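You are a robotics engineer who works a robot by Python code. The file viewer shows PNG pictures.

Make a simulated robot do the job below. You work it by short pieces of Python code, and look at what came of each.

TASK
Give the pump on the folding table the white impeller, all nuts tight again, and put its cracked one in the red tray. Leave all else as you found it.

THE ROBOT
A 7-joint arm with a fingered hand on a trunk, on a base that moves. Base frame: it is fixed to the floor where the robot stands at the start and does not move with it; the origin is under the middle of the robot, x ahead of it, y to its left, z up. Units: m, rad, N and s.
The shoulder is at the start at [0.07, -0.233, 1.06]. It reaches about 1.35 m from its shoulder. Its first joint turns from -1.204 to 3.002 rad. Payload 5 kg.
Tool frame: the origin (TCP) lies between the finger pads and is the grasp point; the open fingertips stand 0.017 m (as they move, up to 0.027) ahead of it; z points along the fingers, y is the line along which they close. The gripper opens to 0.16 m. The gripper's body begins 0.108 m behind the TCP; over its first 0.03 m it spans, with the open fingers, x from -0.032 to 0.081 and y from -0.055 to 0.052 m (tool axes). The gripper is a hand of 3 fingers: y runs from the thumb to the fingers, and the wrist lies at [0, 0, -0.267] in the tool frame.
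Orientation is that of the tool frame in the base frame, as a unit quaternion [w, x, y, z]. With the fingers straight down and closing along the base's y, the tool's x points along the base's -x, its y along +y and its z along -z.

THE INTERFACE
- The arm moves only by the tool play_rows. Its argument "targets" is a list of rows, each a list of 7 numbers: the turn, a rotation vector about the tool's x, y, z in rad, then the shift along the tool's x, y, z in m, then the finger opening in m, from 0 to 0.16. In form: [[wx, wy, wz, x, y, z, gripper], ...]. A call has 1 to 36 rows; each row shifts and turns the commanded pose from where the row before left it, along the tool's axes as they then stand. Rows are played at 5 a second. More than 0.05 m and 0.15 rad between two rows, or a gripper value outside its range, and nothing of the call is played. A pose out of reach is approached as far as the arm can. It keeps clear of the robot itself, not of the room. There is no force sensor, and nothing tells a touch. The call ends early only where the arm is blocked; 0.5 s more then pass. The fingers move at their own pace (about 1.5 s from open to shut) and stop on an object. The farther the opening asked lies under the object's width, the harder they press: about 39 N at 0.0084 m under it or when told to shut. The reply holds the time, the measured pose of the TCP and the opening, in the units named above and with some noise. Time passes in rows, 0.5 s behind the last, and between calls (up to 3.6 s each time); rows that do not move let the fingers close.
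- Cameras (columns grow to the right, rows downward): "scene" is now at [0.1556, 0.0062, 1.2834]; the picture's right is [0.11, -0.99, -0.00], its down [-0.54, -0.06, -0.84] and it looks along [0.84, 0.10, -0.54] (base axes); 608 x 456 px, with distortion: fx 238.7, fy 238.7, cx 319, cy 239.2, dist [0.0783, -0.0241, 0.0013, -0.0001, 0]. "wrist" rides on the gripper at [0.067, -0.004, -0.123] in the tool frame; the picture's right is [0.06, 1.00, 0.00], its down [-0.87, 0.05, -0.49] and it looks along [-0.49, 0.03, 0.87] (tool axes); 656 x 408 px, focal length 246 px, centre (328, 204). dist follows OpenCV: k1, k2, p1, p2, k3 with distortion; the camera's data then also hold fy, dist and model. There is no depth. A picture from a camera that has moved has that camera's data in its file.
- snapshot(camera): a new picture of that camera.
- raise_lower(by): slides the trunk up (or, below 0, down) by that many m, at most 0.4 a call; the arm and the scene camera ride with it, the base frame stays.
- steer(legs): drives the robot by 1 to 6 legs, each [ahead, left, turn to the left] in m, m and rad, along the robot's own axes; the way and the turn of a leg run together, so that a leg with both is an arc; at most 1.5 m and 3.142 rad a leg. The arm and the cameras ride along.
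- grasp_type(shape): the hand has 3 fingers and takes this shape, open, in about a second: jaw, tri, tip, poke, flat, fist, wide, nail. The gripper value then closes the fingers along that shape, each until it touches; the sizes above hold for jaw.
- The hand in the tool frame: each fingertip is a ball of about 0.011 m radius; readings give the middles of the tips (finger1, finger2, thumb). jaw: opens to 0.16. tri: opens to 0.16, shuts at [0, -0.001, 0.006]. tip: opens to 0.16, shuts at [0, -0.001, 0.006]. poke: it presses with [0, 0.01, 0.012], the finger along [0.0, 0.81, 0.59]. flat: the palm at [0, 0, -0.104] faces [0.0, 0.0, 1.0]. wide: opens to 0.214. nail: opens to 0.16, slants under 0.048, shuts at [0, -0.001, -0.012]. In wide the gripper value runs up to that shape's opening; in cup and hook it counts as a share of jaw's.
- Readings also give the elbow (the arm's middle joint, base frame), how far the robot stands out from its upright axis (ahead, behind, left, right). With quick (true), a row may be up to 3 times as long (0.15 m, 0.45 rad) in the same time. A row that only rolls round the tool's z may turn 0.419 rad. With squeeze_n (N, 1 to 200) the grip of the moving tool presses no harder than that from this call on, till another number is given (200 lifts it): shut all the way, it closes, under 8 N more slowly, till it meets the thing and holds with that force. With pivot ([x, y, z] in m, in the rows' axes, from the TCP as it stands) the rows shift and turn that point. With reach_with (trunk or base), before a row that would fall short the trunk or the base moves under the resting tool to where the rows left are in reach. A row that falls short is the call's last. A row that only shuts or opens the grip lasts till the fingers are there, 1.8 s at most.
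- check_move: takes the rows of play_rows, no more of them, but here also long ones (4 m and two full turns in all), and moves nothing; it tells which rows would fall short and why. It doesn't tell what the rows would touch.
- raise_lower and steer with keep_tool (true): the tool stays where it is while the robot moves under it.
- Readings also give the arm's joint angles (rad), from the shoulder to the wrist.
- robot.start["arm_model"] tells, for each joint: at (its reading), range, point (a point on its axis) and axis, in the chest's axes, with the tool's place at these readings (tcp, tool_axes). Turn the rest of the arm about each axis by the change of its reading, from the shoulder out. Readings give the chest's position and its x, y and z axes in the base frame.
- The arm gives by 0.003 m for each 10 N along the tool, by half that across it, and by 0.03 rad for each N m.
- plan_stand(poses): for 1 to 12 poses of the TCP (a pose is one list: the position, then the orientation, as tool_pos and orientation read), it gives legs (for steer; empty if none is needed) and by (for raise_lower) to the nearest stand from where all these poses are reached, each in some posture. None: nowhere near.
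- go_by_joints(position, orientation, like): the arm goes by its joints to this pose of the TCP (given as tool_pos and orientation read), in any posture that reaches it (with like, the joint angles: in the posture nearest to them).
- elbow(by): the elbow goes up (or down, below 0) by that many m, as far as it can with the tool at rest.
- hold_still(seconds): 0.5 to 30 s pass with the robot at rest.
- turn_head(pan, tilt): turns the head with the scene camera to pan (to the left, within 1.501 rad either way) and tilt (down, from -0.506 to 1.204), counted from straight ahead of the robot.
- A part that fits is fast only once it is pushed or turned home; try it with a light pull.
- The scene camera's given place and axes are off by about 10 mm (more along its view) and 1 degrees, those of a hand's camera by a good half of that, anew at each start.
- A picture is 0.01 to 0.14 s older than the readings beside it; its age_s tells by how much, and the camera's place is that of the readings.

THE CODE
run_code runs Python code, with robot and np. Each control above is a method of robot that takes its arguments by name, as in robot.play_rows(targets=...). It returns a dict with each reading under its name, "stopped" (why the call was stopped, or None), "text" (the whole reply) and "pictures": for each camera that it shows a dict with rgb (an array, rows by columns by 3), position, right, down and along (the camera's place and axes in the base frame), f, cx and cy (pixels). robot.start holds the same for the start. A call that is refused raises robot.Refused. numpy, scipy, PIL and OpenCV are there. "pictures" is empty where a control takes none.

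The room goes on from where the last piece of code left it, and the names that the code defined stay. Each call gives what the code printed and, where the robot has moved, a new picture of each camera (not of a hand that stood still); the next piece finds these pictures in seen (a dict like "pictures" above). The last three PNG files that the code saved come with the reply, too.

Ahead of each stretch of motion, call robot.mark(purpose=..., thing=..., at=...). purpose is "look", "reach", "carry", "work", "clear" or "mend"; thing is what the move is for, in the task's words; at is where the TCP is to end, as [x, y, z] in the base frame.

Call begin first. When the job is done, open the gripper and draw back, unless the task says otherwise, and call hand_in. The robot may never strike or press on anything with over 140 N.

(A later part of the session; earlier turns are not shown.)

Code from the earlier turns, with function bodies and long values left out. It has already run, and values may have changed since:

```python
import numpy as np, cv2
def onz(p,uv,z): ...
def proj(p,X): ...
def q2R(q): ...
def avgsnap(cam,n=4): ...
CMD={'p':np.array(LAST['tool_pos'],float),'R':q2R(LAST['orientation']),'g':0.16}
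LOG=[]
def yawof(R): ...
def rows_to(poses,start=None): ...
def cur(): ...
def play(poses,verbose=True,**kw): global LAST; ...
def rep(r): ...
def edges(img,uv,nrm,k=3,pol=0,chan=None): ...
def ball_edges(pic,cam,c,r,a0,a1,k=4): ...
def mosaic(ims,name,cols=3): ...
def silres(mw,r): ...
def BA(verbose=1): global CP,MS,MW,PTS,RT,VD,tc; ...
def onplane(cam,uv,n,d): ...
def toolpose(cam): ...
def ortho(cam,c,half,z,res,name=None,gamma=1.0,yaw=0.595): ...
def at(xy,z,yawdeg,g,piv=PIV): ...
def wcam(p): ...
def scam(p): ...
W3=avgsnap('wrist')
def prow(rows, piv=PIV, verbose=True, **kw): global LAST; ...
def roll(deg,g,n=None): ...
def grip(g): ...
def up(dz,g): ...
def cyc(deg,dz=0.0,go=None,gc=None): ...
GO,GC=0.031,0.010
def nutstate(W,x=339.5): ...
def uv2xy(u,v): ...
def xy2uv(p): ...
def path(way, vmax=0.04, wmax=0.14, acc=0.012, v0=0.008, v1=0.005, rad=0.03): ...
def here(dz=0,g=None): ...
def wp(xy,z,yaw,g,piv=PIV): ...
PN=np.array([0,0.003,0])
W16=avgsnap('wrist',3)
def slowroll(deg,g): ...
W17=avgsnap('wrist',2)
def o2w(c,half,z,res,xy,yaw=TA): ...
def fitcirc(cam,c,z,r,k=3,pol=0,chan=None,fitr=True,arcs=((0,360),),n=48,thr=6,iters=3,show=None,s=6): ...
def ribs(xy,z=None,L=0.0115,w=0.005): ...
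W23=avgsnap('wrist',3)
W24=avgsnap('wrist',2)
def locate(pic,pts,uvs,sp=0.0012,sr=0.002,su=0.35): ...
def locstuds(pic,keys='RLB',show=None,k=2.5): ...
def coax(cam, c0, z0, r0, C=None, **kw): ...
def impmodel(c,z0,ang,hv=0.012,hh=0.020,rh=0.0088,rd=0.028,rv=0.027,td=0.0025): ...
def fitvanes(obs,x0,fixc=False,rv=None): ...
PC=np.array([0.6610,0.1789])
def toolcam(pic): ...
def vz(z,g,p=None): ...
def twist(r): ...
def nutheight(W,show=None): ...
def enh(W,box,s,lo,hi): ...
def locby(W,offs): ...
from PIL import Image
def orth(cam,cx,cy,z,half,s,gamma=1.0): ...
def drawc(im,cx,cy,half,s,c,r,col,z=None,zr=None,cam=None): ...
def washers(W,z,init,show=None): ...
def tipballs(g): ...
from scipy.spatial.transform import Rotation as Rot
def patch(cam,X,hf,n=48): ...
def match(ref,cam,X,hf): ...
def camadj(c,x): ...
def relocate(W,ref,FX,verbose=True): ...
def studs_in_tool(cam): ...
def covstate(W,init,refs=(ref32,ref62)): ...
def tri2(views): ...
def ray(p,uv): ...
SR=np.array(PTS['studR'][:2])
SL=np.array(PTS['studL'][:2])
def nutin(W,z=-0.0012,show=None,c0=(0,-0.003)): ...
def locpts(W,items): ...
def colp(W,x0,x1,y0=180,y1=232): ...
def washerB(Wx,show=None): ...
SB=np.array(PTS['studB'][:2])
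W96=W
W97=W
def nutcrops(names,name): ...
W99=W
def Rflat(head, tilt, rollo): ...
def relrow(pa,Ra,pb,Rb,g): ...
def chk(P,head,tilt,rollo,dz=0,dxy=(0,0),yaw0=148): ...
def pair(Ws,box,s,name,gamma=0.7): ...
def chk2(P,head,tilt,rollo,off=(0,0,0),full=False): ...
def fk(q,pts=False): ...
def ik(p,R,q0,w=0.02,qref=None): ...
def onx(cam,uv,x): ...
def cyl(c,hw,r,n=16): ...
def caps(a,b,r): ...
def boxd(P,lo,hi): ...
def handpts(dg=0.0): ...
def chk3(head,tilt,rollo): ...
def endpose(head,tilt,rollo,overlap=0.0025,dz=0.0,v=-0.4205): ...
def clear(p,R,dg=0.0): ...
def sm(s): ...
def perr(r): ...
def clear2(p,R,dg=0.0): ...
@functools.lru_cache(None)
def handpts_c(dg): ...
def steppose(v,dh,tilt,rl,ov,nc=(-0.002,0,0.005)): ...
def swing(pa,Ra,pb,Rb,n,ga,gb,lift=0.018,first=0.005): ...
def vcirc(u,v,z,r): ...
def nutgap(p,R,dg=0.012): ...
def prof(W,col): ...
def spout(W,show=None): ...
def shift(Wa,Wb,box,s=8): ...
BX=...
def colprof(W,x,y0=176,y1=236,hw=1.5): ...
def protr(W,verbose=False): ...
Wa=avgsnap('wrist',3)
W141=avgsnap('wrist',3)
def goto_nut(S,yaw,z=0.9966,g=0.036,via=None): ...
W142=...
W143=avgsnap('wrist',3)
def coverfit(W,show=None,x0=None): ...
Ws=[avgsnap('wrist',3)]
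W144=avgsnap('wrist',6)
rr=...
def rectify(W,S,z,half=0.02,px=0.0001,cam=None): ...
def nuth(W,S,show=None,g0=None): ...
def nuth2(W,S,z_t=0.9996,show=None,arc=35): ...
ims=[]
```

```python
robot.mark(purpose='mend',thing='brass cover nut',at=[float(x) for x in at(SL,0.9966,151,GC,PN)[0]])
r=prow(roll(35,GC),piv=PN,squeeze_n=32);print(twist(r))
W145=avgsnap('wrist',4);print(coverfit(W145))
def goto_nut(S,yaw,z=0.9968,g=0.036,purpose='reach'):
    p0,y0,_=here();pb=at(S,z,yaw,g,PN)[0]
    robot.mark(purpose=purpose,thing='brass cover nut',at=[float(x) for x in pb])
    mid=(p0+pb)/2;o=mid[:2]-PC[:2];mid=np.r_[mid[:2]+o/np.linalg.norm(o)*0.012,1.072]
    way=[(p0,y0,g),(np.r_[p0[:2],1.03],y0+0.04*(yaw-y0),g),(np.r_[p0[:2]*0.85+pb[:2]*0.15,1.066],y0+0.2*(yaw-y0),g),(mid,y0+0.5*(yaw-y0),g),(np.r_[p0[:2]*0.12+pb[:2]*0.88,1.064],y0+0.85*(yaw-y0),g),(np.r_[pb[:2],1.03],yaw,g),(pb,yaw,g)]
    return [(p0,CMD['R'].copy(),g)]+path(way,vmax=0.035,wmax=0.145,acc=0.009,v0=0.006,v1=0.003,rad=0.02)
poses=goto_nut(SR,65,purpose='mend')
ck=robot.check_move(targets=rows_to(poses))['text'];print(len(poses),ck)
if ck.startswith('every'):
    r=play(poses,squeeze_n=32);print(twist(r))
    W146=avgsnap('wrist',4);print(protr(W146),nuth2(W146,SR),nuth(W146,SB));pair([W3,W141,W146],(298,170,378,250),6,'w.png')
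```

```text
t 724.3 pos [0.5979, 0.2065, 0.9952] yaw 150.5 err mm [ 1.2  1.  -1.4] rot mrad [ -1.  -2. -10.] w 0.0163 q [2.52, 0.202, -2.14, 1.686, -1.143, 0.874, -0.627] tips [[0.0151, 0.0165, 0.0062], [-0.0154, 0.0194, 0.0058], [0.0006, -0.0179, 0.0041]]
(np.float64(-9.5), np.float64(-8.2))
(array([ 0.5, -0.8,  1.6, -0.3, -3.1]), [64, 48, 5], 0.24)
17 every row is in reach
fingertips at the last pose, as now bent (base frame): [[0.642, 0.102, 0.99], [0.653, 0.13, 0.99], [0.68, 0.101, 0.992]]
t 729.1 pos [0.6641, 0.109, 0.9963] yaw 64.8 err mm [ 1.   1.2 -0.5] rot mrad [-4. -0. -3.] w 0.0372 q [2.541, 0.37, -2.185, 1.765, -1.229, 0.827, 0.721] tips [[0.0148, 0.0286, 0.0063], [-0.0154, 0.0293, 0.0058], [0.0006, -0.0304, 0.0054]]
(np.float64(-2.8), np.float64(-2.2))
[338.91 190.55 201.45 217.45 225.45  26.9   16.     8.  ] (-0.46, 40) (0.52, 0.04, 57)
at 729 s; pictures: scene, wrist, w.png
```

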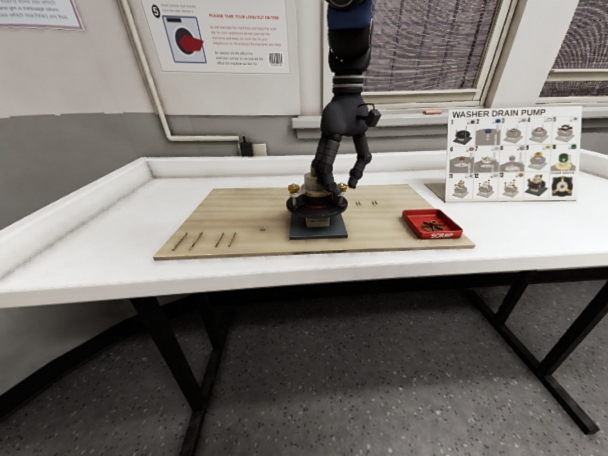

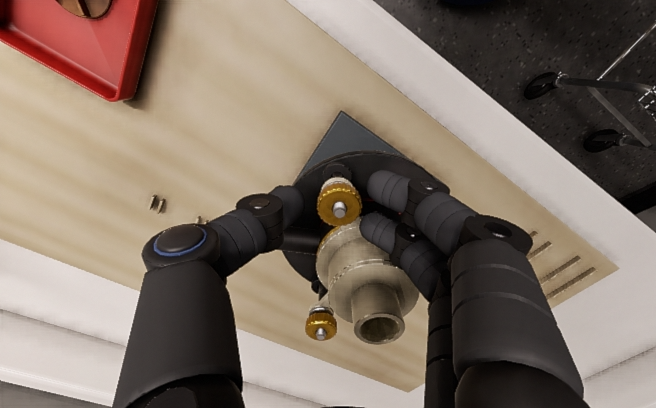

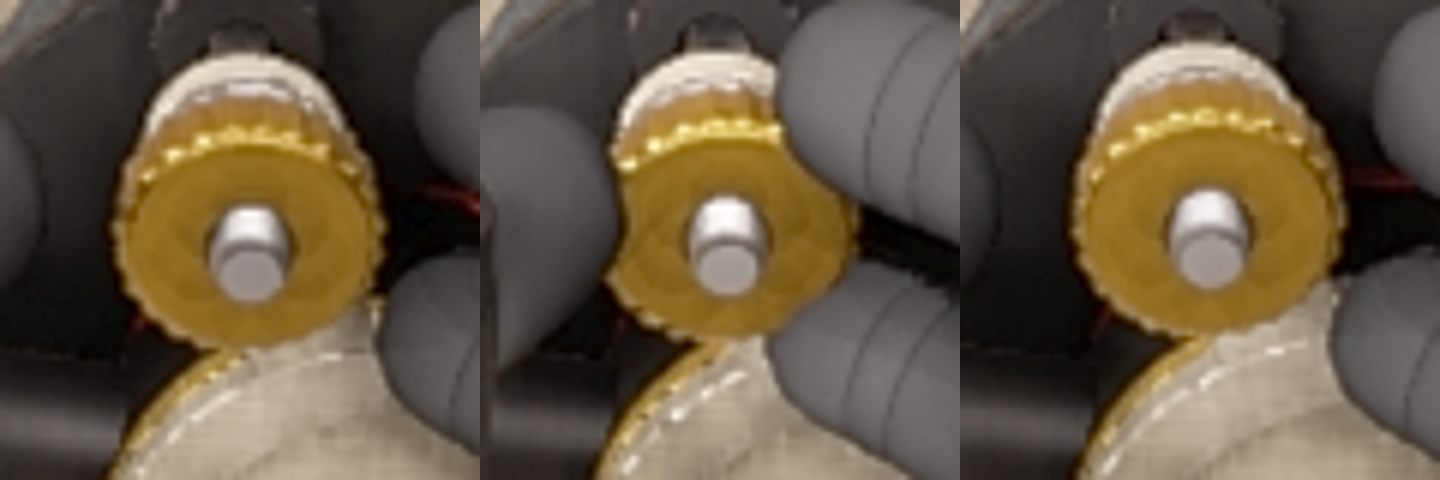

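```python
def reg(Wa,Wb,mask,d0=(0,0),rng=3.5,gray=False):
    A=np.asarray(Wa['rgb']).astype(np.float32);Bm=np.asarray(Wb['rgb']).astype(np.float32)
    ys,xs=np.nonzero(mask);T=A[ys,xs];T=T-T.mean(0)
    def f(d):
        P=cv2.remap(Bm,(xs+d[0]).astype(np.float32)[None],(ys+d[1]).astype(np.float32)[None],cv2.INTER_CUBIC)[0];P=P-P.mean(0)
        return np.sum((P*(np.linalg.norm(T)/np.linalg.norm(P))-T)**2)
    b=np.array(d0,float)
    for st,n in ((0.5,int(rng*2)),(0.1,5),(1/32,4)):
        b=np.array(min((f(b+(i*st,j*st)),b[0]+i*st,b[1]+j*st) for i in range(-n,n+1) for j in range(-n,n+1))[1:])
    return b
YY,XX=np.mgrid[:408,:656]
def ringmask(c,S,z,r0,r1,a0,a1):
    m=np.zeros((408,656),np.uint8);t=np.radians(np.linspace(a0,a1,40))
    P=np.r_[np.c_[S[0]+r1*np.cos(t),S[1]+r1*np.sin(t),z+0*t],np.c_[S[0]+r0*np.cos(t[::-1]),S[1]+r0*np.sin(t[::-1]),z+0*t]]
    cv2.fillPoly(m,[np.round(proj(c,P)*16).astype(np.int32)],1,shift=4);return m>0
def dheight(Wa,Wb,S):
    c=wcam(Wa);cp=c['position'];away=np.degrees(np.arctan2(S[1]-cp[1],S[0]-cp[0]))
    t=fitcirc(c,S,0.9996,0.0031,k=3,arcs=((away-70,away+70),),fitr=False,n=72,chan=(0,0,1),pol=-1)[0]
    d0=proj(wcam(Wb),np.r_[t,0.9996])[0]-proj(c,np.r_[t,0.9996])[0]
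    tip=reg(Wa,Wb,ringmask(c,t,0.9996,0,0.0042,0,360),d0)
    out=[]
    J=(proj(c,np.r_[t,0.9945])[0]-proj(c,np.r_[t,0.9935])[0])
    for m in (ringmask(c,t,0.9935,0.0115,0.0152,away-45,away+20),ringmask(c,t,0.9945,0.0105,0.0135,away+140,away+220),ringmask(c,t,0.9945,0.0035,0.007,away+100,away+260)):
        d=reg(Wa,Wb,m,tip,1.5)-tip;out.append(round(float(d@J/(J@J)),2))
    return out
for k in ('W133','W134','W135','W136','W137','W138','W139','W140','W141','W146'): print('R',k,dheight(W3,globals()[k],SR))
for k in ('W85','W86','W87','W88','W89','W90','W91','W143','W144'): print('L',k,dheight(W16,globals()[k],SL))
for k in ('W92','W142'): print('L17',k,dheight(W17,globals()[k],SL))
print('L17',dheight(W17,Ws[0],SL))
for k in ('W143','W144'): print('B',k,dheight(W16,globals()[k],SB))
print('B',dheight(W3,W146,SB),dheight(W23,W99,SB))
```

```text
R W133 [1.57, 2.21, 2.01]
R W134 [1.69, 0.99, 0.66]
R W135 [0.74, 0.48, 0.67]
R W136 [0.82, 0.42, 0.3]
R W137 [0.9, 0.33, 0.3]
R W138 [0.65, 0.12, -0.07]
R W139 [-0.36, -0.3, -0.15]
R W140 [-0.57, -0.28, -0.55]
R W141 [-0.74, -0.27, -0.63]
R W146 [0.75, -1.04, -0.52]
L W85 [1.72, 2.64, 2.31]
L W86 [0.07, 0.55, 0.48]
L W87 [-0.42, 0.61, 0.46]
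L W88 [-1.17, 1.24, 0.32]
L W89 [-0.84, 0.68, -0.08]
L W90 [-1.47, -0.28, -0.24]
L W91 [-1.58, -0.59, -0.86]
L W143 [-1.53, 0.31, -0.56]
L W144 [-1.21, -0.24, -0.77]
L17 W92 [0.01, -0.27, -0.07]
L17 W142 [-0.77, 0.72, 0.26]
L17 [-0.01, 0.07, 0.26]
B W143 [-0.1, 1.01, 0.91]
B W144 [-0.04, 0.8, 0.86]
B [0.3, 0.12, 0.04] [-0.78, -0.29, -0.2]
at 729 s; pictures: none, as the robot has not moved
```

```python
p0,R0,g0=cur()
r=prow([[0,0,0,-0.0006,0,0.0003,GO]]+grip(GC)+roll(70,GC,n=4),piv=PN,squeeze_n=34);print(twist(r))
W147=avgsnap('wrist',4);print(dheight(Wa,W147,SR));pair([Wa,W147],(310,175,370,235),12,'w.png')
```

```text
t 731.4 pos [0.6611, 0.114, 0.9948] yaw 134.6 err mm [-1.7  2.2 -1.7] rot mrad [ 1.  2. -7.] w 0.02 q [2.569, 0.347, -2.231, 1.766, -1.166, 0.852, -0.471] tips [[0.0151, 0.0204, 0.0067], [-0.014, 0.0127, 0.0051], [-0.0008, -0.0175, 0.0031]]
(np.float64(-6.8), np.float64(-5.9))
[-0.83, -0.41, -0.25]
at 731 s; pictures: scene, wrist, w.png
```

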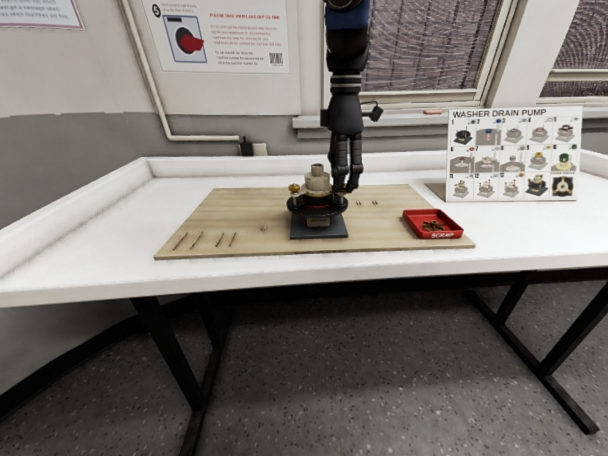

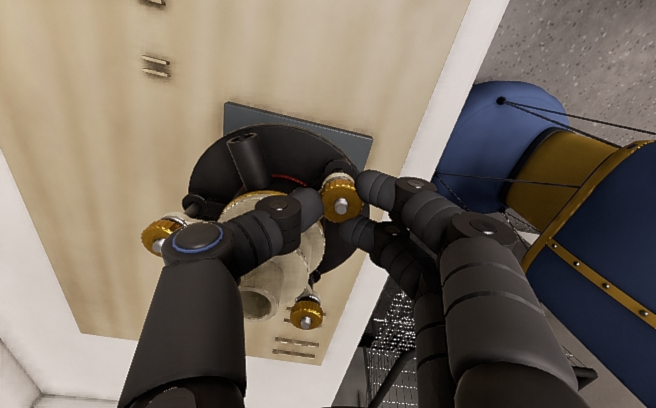

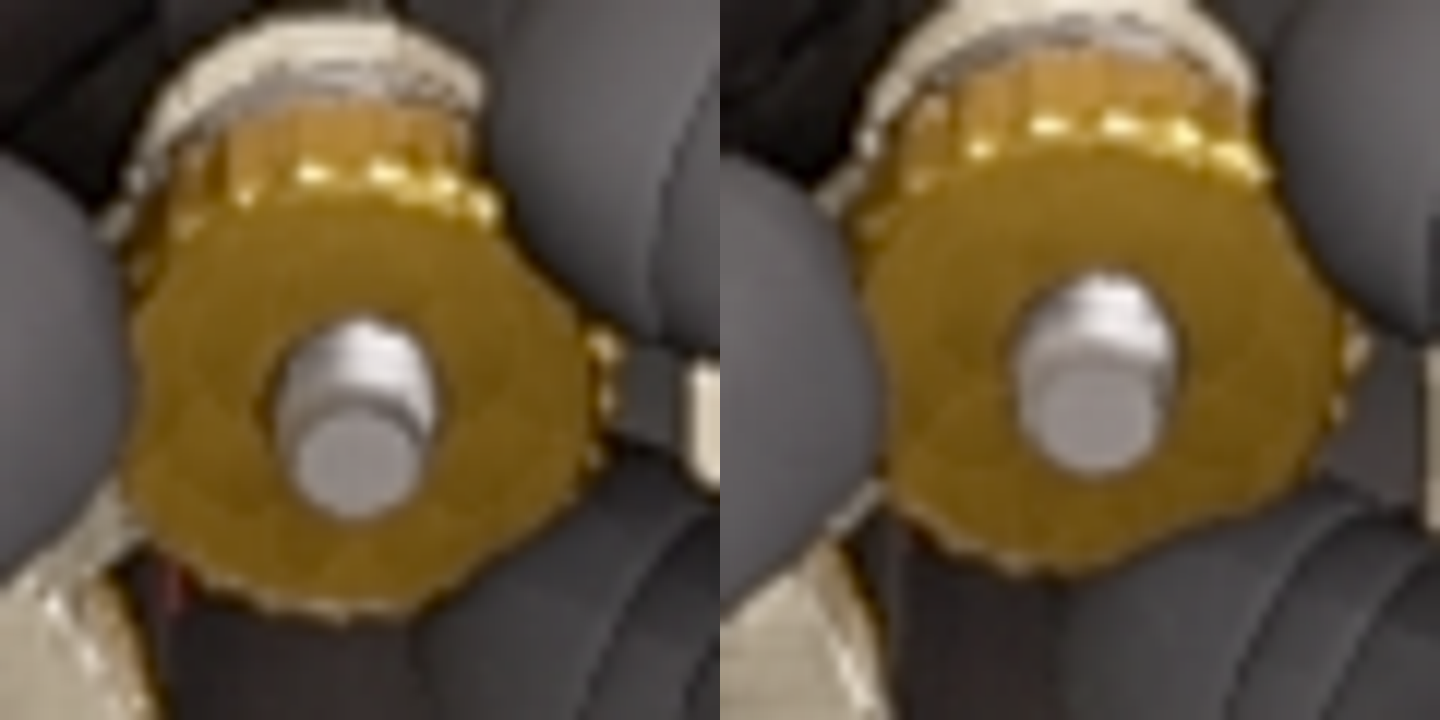

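```python
def teeth(W,S,show=None,t=None):
    # phase of the knurl in the room, from the highlights/edges on the side that faces the camera
    c=wcam(W);cp=c['position'];away=np.degrees(np.arctan2(S[1]-cp[1],S[0]-cp[0]))
    t=fitcirc(c,S,0.9996,0.0031,k=5,arcs=((away-70,away+70),),fitr=False,n=72,chan=(0,0,1),pol=-1)[0]
    a=np.radians(np.arange(0,360,0.5));rs=np.linspace(0.0115,0.0165,40)
    A,Rr=np.meshgrid(a,rs);uv=proj(c,np.c_[t[0]+(Rr*np.cos(A)).ravel(),t[1]+(Rr*np.sin(A)).ravel(),np.full(A.size,0.9935)]).astype(np.float32)
    im=cv2.remap(np.asarray(W['rgb']).astype(np.uint8),uv[:,0].reshape(A.shape),uv[:,1].reshape(A.shape),cv2.INTER_CUBIC)
    return im
r=prow(roll(5,GC),piv=PN,squeeze_n=34);print(twist(r))
W148=avgsnap('wrist',4)
ims=[teeth(w,SR) for w in (Wa,W141,W146,W147,W148)]
out=np.vstack([np.vstack([im[::-1],np.full((3,720,3),255,np.uint8)]) for im in ims])
Image.fromarray(out).resize((1440,out.shape[0]*2),Image.BICUBIC).save('a.png')
pair([W147,W148],(310,175,370,235),12,'w.png')
```

```text
t 731.9 pos [0.6607, 0.1139, 0.9949] yaw 139.5 err mm [-1.9  2.  -1.6] rot mrad [ 0.  0. -9.] w 0.02 q [2.574, 0.344, -2.239, 1.77, -1.155, 0.855, -0.552] tips [[0.0151, 0.0204, 0.0067], [-0.015, 0.0137, 0.004], [-0.0008, -0.0175, 0.0031]]
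(np.float64(-8.6), np.float64(-7.2))
at 732 s; pictures: scene, wrist, a.png, w.png
```

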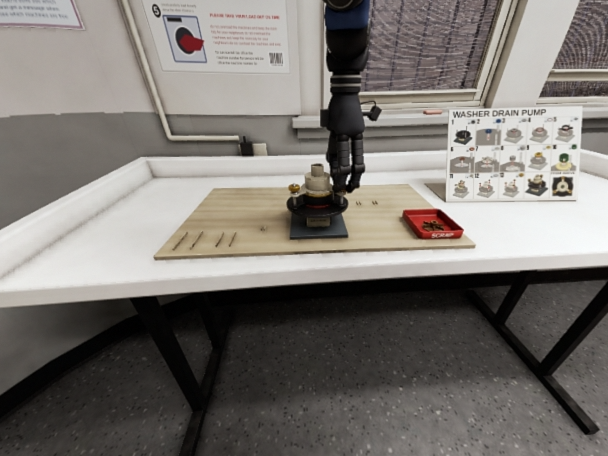

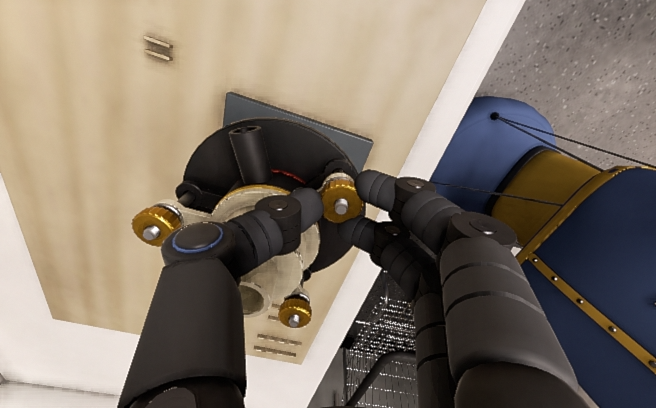

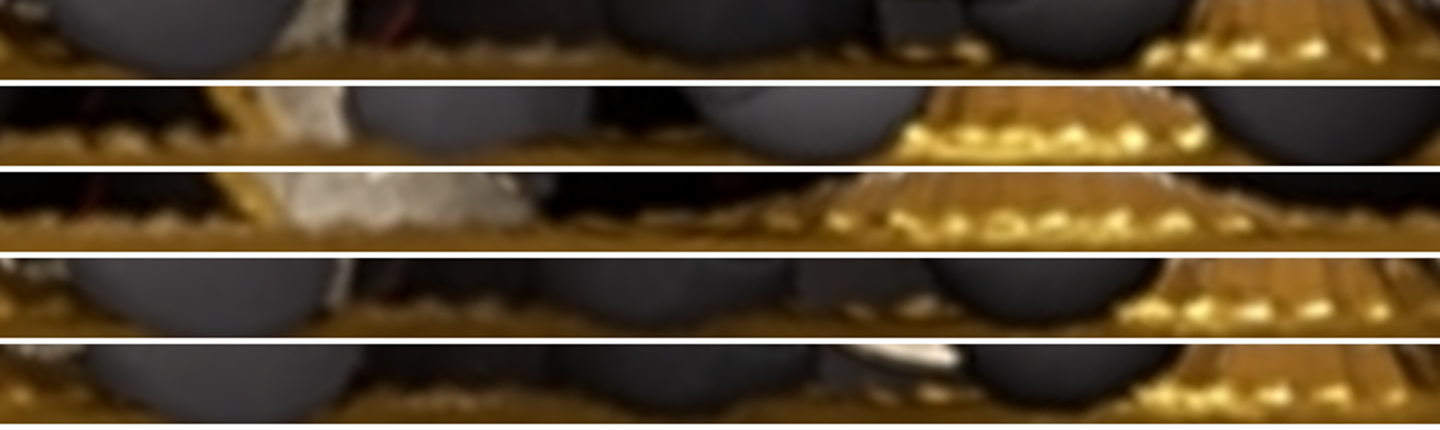

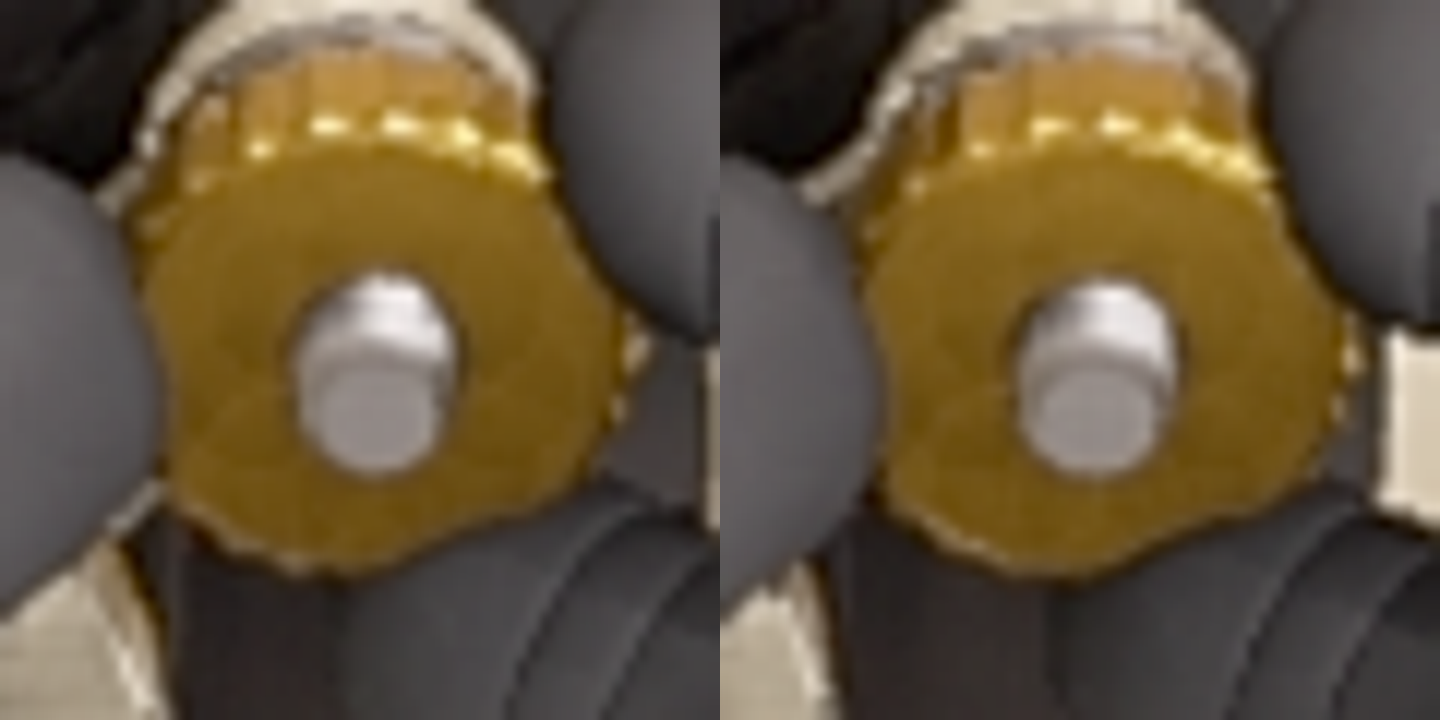

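```python
poses=goto_nut(SB,260,z=0.9975)
ck=robot.check_move(targets=rows_to(poses))['text'];print(len(poses),ck)
if ck.startswith('every'):
    r=play(poses,squeeze_n=30);print(twist(r))
    W149=avgsnap('wrist',8);sh=[];print(coverfit(W149,sh),coverfit(W24),coverfit(W97),coverfit(W96));pair([W24,W97,W149],(298,170,378,250),6,'w.png');mosaic(sh,'a.png')
```

```text
21 every row is in reach
fingertips at the last pose, as now bent (base frame): [[0.739, 0.231, 0.991], [0.727, 0.203, 0.993], [0.698, 0.223, 0.994]]
t 737.9 pos [0.7176, 0.2202, 0.9976] yaw -100.4 err mm [2.3 0.7 0.1] rot mrad [-4. -1. -7.] w 0.036 q [2.517, 0.115, -2.402, 1.468, -1.026, 0.991, -2.709] tips [[0.0147, 0.0281, 0.0056], [-0.0147, 0.0286, 0.0067], [0.0001, -0.0299, 0.005]]
(np.float64(-6.8), np.float64(-7.7))
(array([ 2. , -0.5, -0.4,  0.6, -6.5]), [54, 24, 27], 0.2) (array([ 0.8,  2.1,  1.4, -1.7,  2.7]), [41, 18, 32], 0.2) (array([ 2.7,  1.9,  1.5, -6. ,  1. ]), [42, 18, 30], 0.22) (array([  1.3,   0.8,   2.8, -15.9,  12.5]), [62, 13, 35], 0.27)
at 738 s; pictures: scene, wrist, w.png, a.png
```

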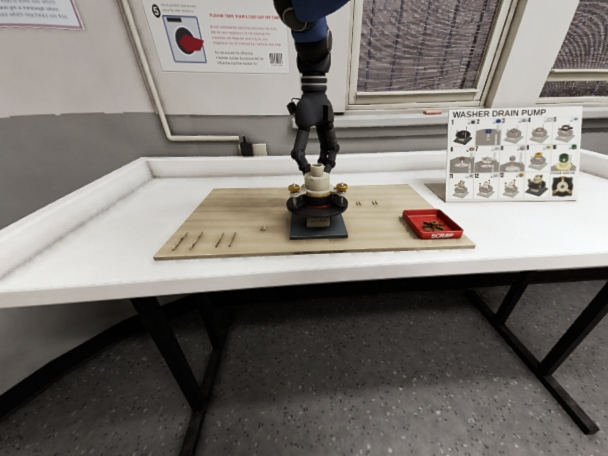

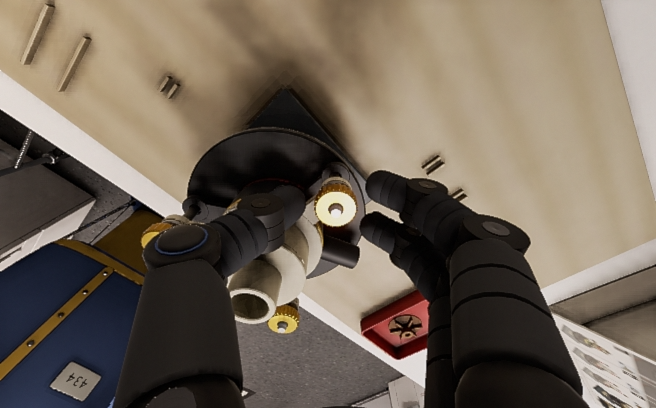

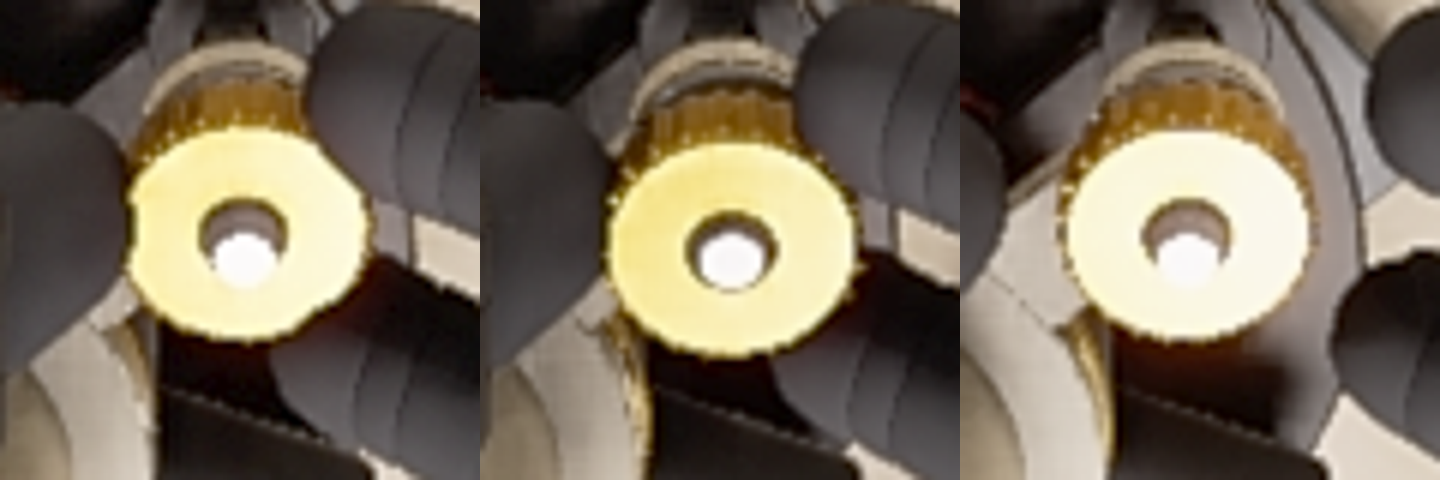

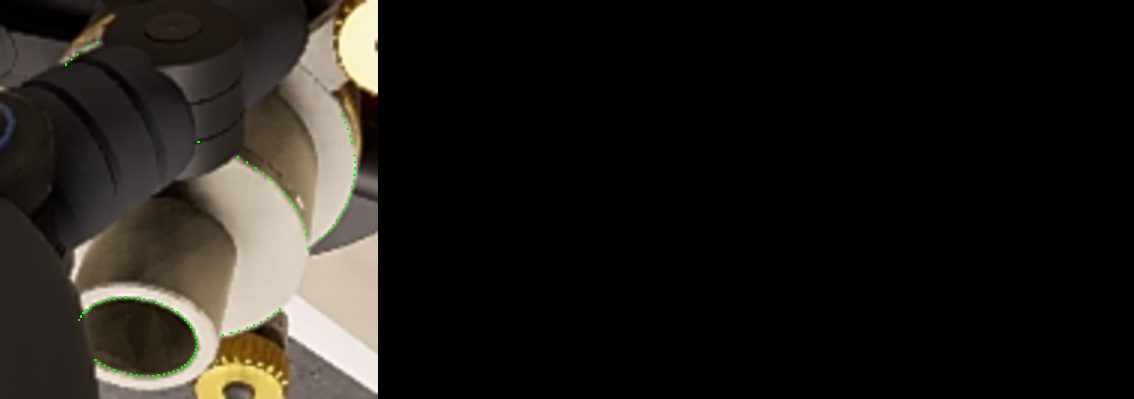

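```python
def strip(Ws,S,name):
    ims=[teeth(w,S) for w in Ws]
    out=np.vstack([np.vstack([im[::-1],np.full((3,720,3),255,np.uint8)]) for im in ims])
    out=(255*(out/255.)**0.7).astype(np.uint8)
    Image.fromarray(out).resize((1440,out.shape[0]*2),Image.BICUBIC).save(name)
robot.mark(purpose='work',thing='brass cover nut',at=[float(x) for x in at(SB,0.9968,190,GC,PN)[0]])
r=prow([[0,0,0,0,-0.0018,0.0007,GO]]+grip(GC)+roll(-64,GC),piv=PN,squeeze_n=28);print(twist(r))
Wb1=avgsnap('wrist',4)
r=prow(roll(-6,GC),piv=PN,squeeze_n=28);print(twist(r));TB=910
W150=avgsnap('wrist',4);strip([W23,W99,Wb1,W150],SB,'a.png');pair([Wb1,W150],(310,175,370,235),12,'w.png');print(coverfit(W150))
```

```text
t 739.7 pos [0.7174, 0.2222, 0.9953] yaw -164.4 err mm [ 1.7 -0.  -1.5] rot mrad [ 0. -2. -6.] w 0.0194 q [2.416, 0.18, -2.206, 1.421, -1.293, 0.869, -1.723] tips [[0.015, 0.0178, 0.0051], [-0.0151, 0.0191, 0.0056], [-0.0003, -0.0188, 0.004]]
(np.float64(-6.5), np.float64(-6.9))
t 740.2 pos [0.7178, 0.2222, 0.9952] yaw -170.1 err mm [ 1.8 -0.1 -1.6] rot mrad [-2. -2. -2.] w 0.0194 q [2.431, 0.169, -2.241, 1.426, -1.257, 0.894, -1.611] tips [[0.015, 0.0178, 0.0051], [-0.0151, 0.0191, 0.0056], [-0.0003, -0.0188, 0.004]]
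(np.float64(-2.3), np.float64(-1.4))
(array([ 0.4,  0.1, -0. ,  1.1,  8.7]), [64, 40, 28], 0.3)
at 740 s; pictures: scene, wrist, a.png, w.png
```

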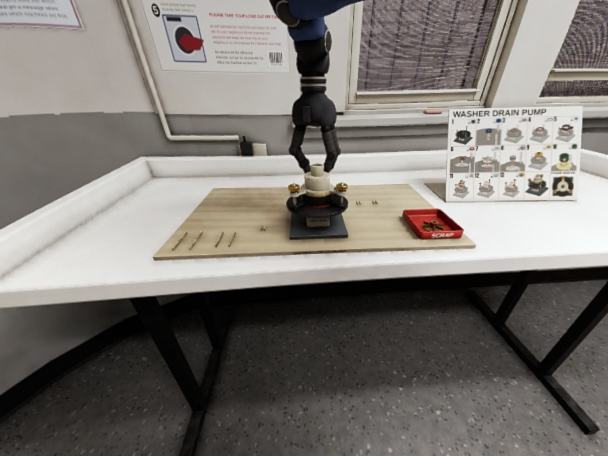

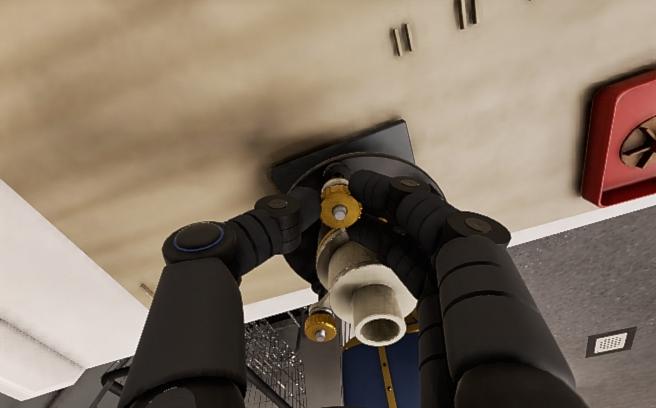

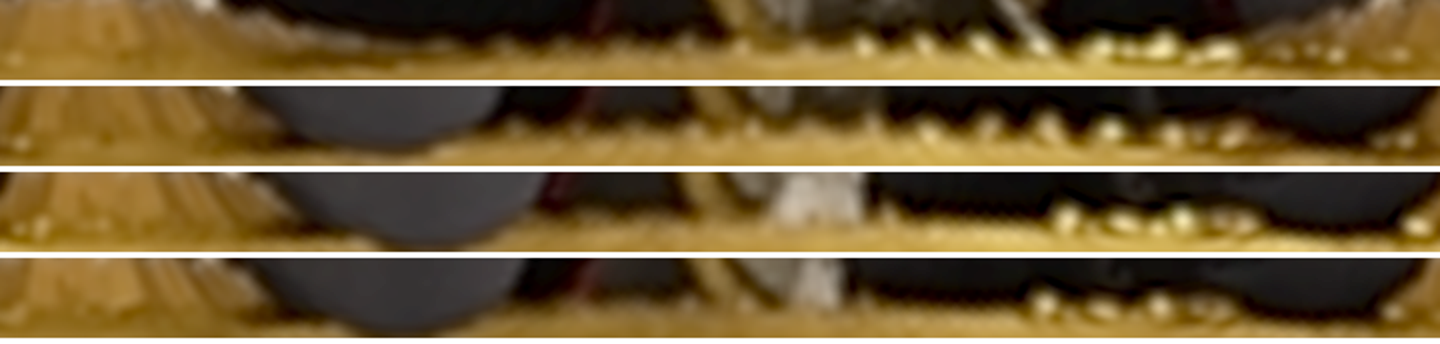

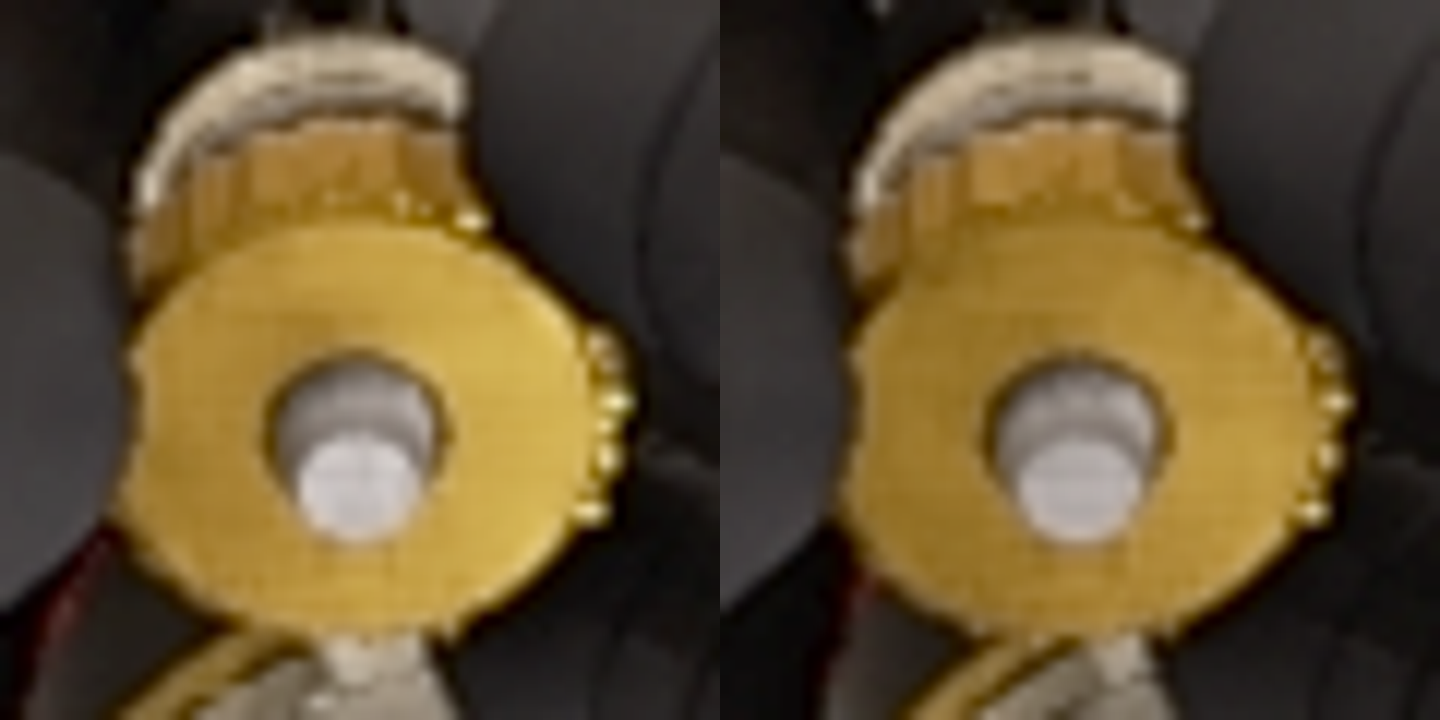

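```python
def stroke(S,sq,tag):
    r=prow(grip(GO)+roll(70,GO)+grip(GC)+roll(-64,GC),piv=PN,squeeze_n=sq);print(twist(r))
    a=avgsnap('wrist',4)
    r=prow(roll(-6,GC),piv=PN,squeeze_n=sq);print(twist(r))
    b=avgsnap('wrist',4);globals()[tag+'a']=a;globals()[tag]=b
    pair([a,b],(310,175,370,235),12,'w.png');return a,b
a,b=stroke(SB,28,'W151');TB+=70
strip([W23,W150,a,b],SB,'a.png');print(coverfit(b))
print({n:shift(W150,b,bb).tolist() for n,bb in BX.items()})
```

```text
t 743.9 pos [0.7177, 0.2221, 0.9956] yaw -163.9 err mm [ 2.  -0.1 -1.2] rot mrad [ 5. -3.  2.] w 0.0191 q [2.435, 0.173, -2.239, 1.429, -1.248, 0.89, -1.709] tips [[0.0154, 0.017, 0.0045], [-0.0151, 0.0191, 0.0056], [-0.0003, -0.0188, 0.004]]
(np.float64(1.7), np.float64(-2.2))
t 744.5 pos [0.7191, 0.2229, 0.9957] yaw -170.1 err mm [ 3.1  0.6 -1.1] rot mrad [ 1. -6. -2.] w 0.0183 q [2.424, 0.173, -2.225, 1.421, -1.274, 0.881, -1.616] tips [[0.0154, 0.017, 0.0045], [-0.0151, 0.0191, 0.0056], [-0.0003, -0.0188, 0.004]]
(np.float64(-2.3), np.float64(-1.9))
(array([ 2.1, -0.2, -0. , 12.1,  2.4]), [64, 44, 28], 0.24)
{'nutB': [0.5, 0.1], 'studR': [-0.0, 0.1], 'dish': [0.4, 0.1], 'flange': [0.4, -0.0], 'flangeL': [0.5, 0.3], 'bodytop': [-0.0, -0.1], 'spout': [0.2, -0.3]}
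at 744 s; pictures: scene, wrist, w.png, a.png
```

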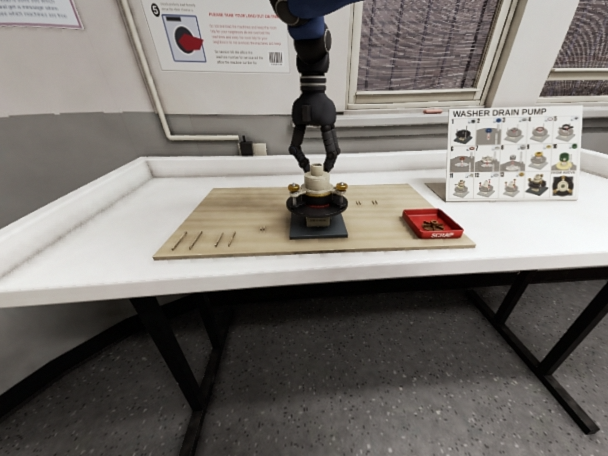

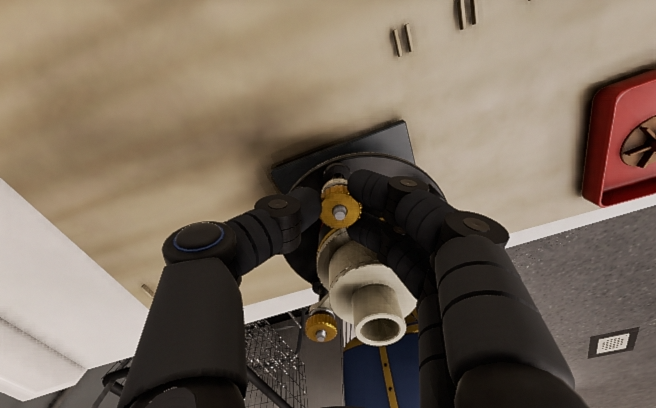

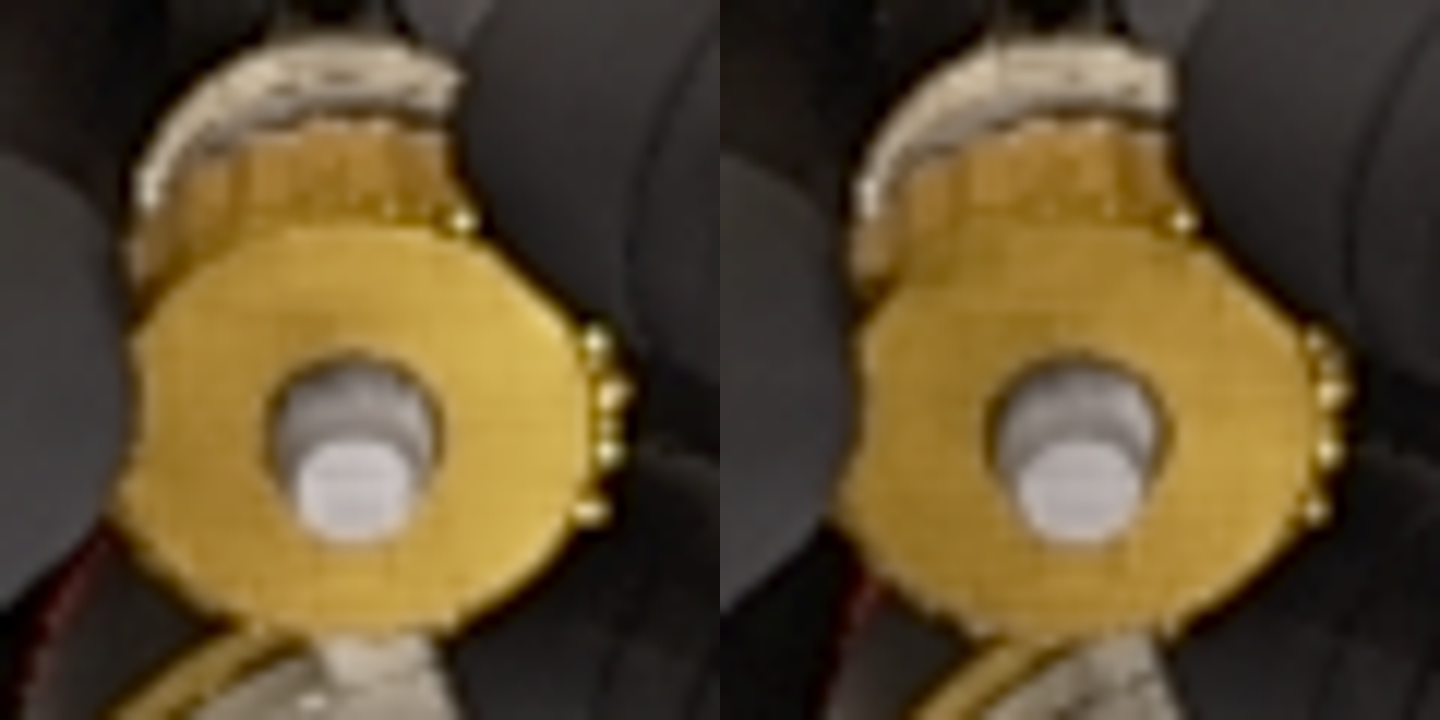

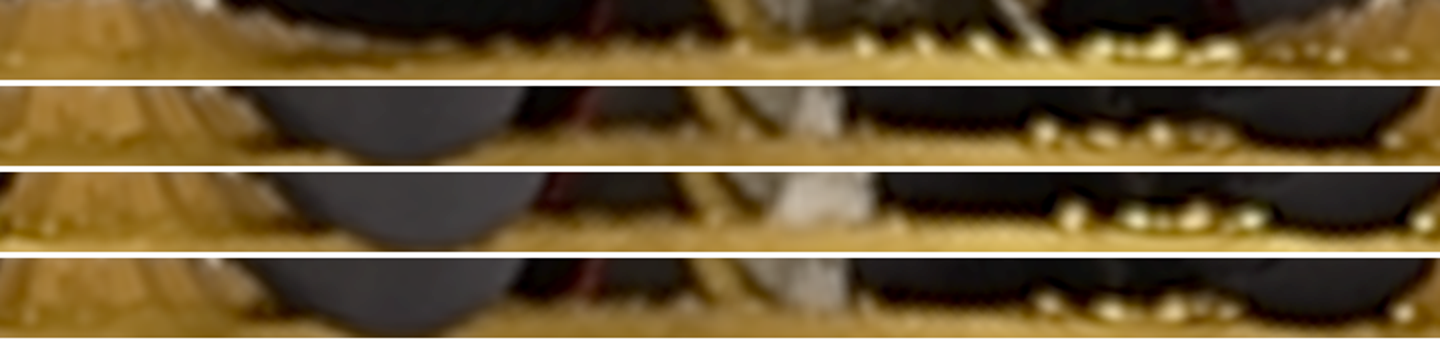

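```python
a,b=stroke(SB,28,'W152');TB+=70
strip([W23,W151,a,b],SB,'a.png');print(coverfit(b))
print({n:shift(W150,b,bb).tolist() for n,bb in BX.items()})
for w in (W99,W150,W151,W152): print(dheight(W23,w,SB),dheight(W150,w,SB))
```

```text
t 748.1 pos [0.7193, 0.2233, 0.9962] yaw -163.9 err mm [ 3.6  1.1 -0.6] rot mrad [ 2. -2.  2.] w 0.0208 q [2.428, 0.173, -2.229, 1.421, -1.269, 0.887, -1.723] tips [[0.0152, 0.0144, 0.0042], [-0.0153, 0.0198, 0.0058], [-0.0006, -0.0194, 0.0026]]
(np.float64(1.7), np.float64(1.7))
t 748.8 pos [0.7201, 0.2235, 0.9957] yaw -170.0 err mm [ 4.1  1.2 -1.1] rot mrad [ 2. -4. -0.] w 0.0202 q [2.426, 0.173, -2.229, 1.421, -1.269, 0.883, -1.616] tips [[0.0149, 0.0135, 0.0034], [-0.0153, 0.0198, 0.0058], [-0.0006, -0.0194, 0.0026]]
(np.float64(-0.3), np.float64(-4.7))
(array([ 1.2, -1. ,  0.8, -0.2,  9.9]), [64, 44, 28], 0.29)
{'nutB': [0.6, 0.6], 'studR': [-0.1, 1.5], 'dish': [0.6, 0.7], 'flange': [-0.5, 1.9], 'flangeL': [0.5, 0.6], 'bodytop': [1.0, 0.4], 'spout': [-0.4, 0.1]}
[-0.78, -0.29, -0.2] [-0.36, -0.37, 0.0]
[-2.0, -0.03, -0.24] [0.0, 0.0, 0.0]
[-1.8, -0.1, -0.33] [-0.01, -0.08, -0.08]
[-1.83, 1.12, -0.24] [-0.53, 2.5, -0.04]
at 749 s; pictures: scene, wrist, w.png, a.png
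```

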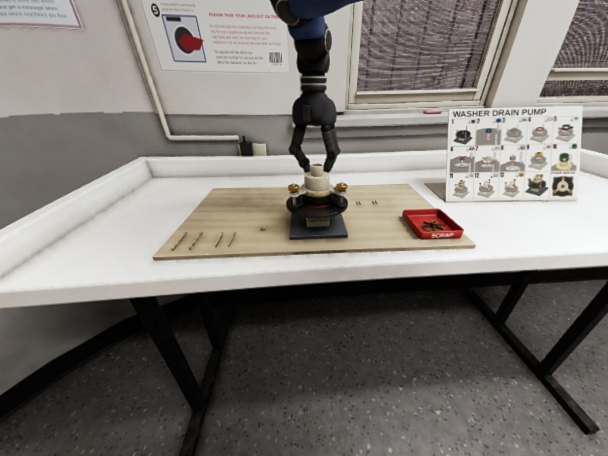

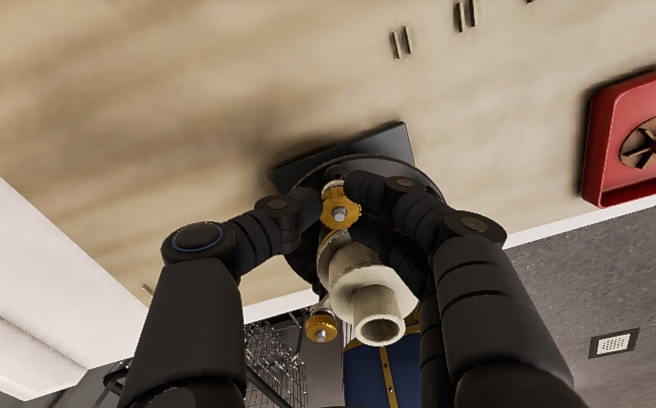

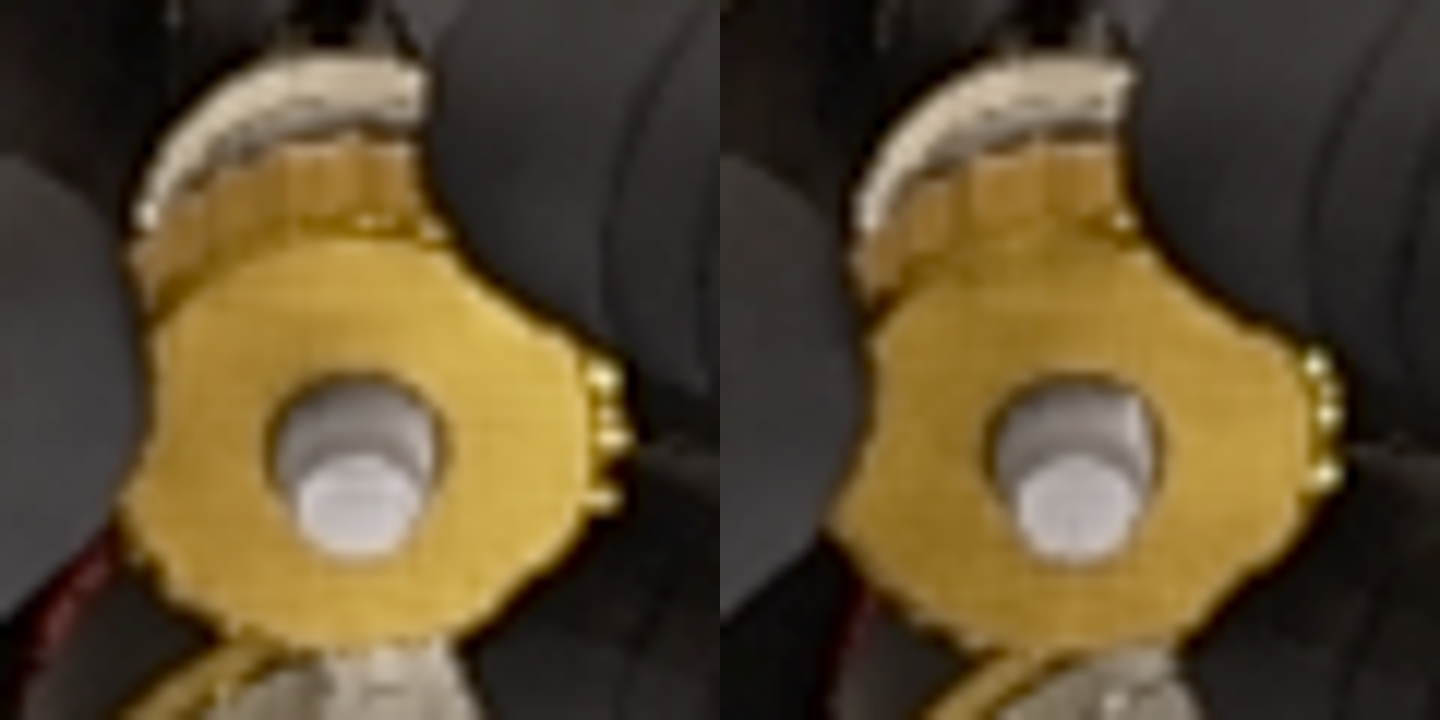

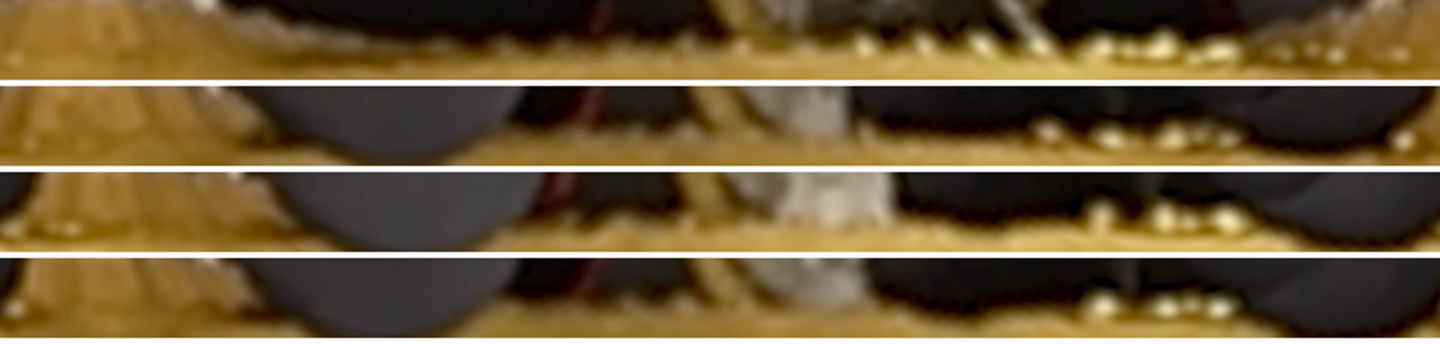

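```python
poses=goto_nut(SL,186,z=0.9968)
ck=robot.check_move(targets=rows_to(poses))['text'];print(len(poses),ck)
if ck.startswith('every'):
    r=play(poses,squeeze_n=28);print(twist(r))
    W153=avgsnap('wrist',10);print(coverfit(W153),nuth2(W153,SL),nuth(W153,SR),dheight(W142,W153,SL),dheight(W142,W153,SR));pair([W17,W142,W153],(298,170,378,250),6,'w.png')
    strip([W16,W143,W144,W145,W142,W153],SL,'a.png')
```

```text
12 every row is in reach
fingertips at the last pose, as now bent (base frame): [[0.612, 0.194, 0.992], [0.583, 0.185, 0.99], [0.594, 0.225, 0.993]]
t 752.3 pos [0.5963, 0.206, 0.9963] yaw -173.9 err mm [ 1.4  0.1 -0.5] rot mrad [ 2. -6.  1.] w 0.0356 q [2.48, 0.222, -2.075, 1.677, -1.227, 0.84, -1.272] tips [[0.0151, 0.0291, 0.0058], [-0.0152, 0.0281, 0.006], [-0.0004, -0.029, 0.0046]]
(np.float64(1.3), np.float64(-1.1))
(array([ 1.7,  1.1,  0.8, 12.3, -6.3]), [64, 60, 39], 0.26) (-1.18, 40) (-0.41, -0.41, 40) [-0.49, -0.1, -0.41] [0.2, 0.31, 0.29]
at 752 s; pictures: scene, wrist, w.png, a.png
```

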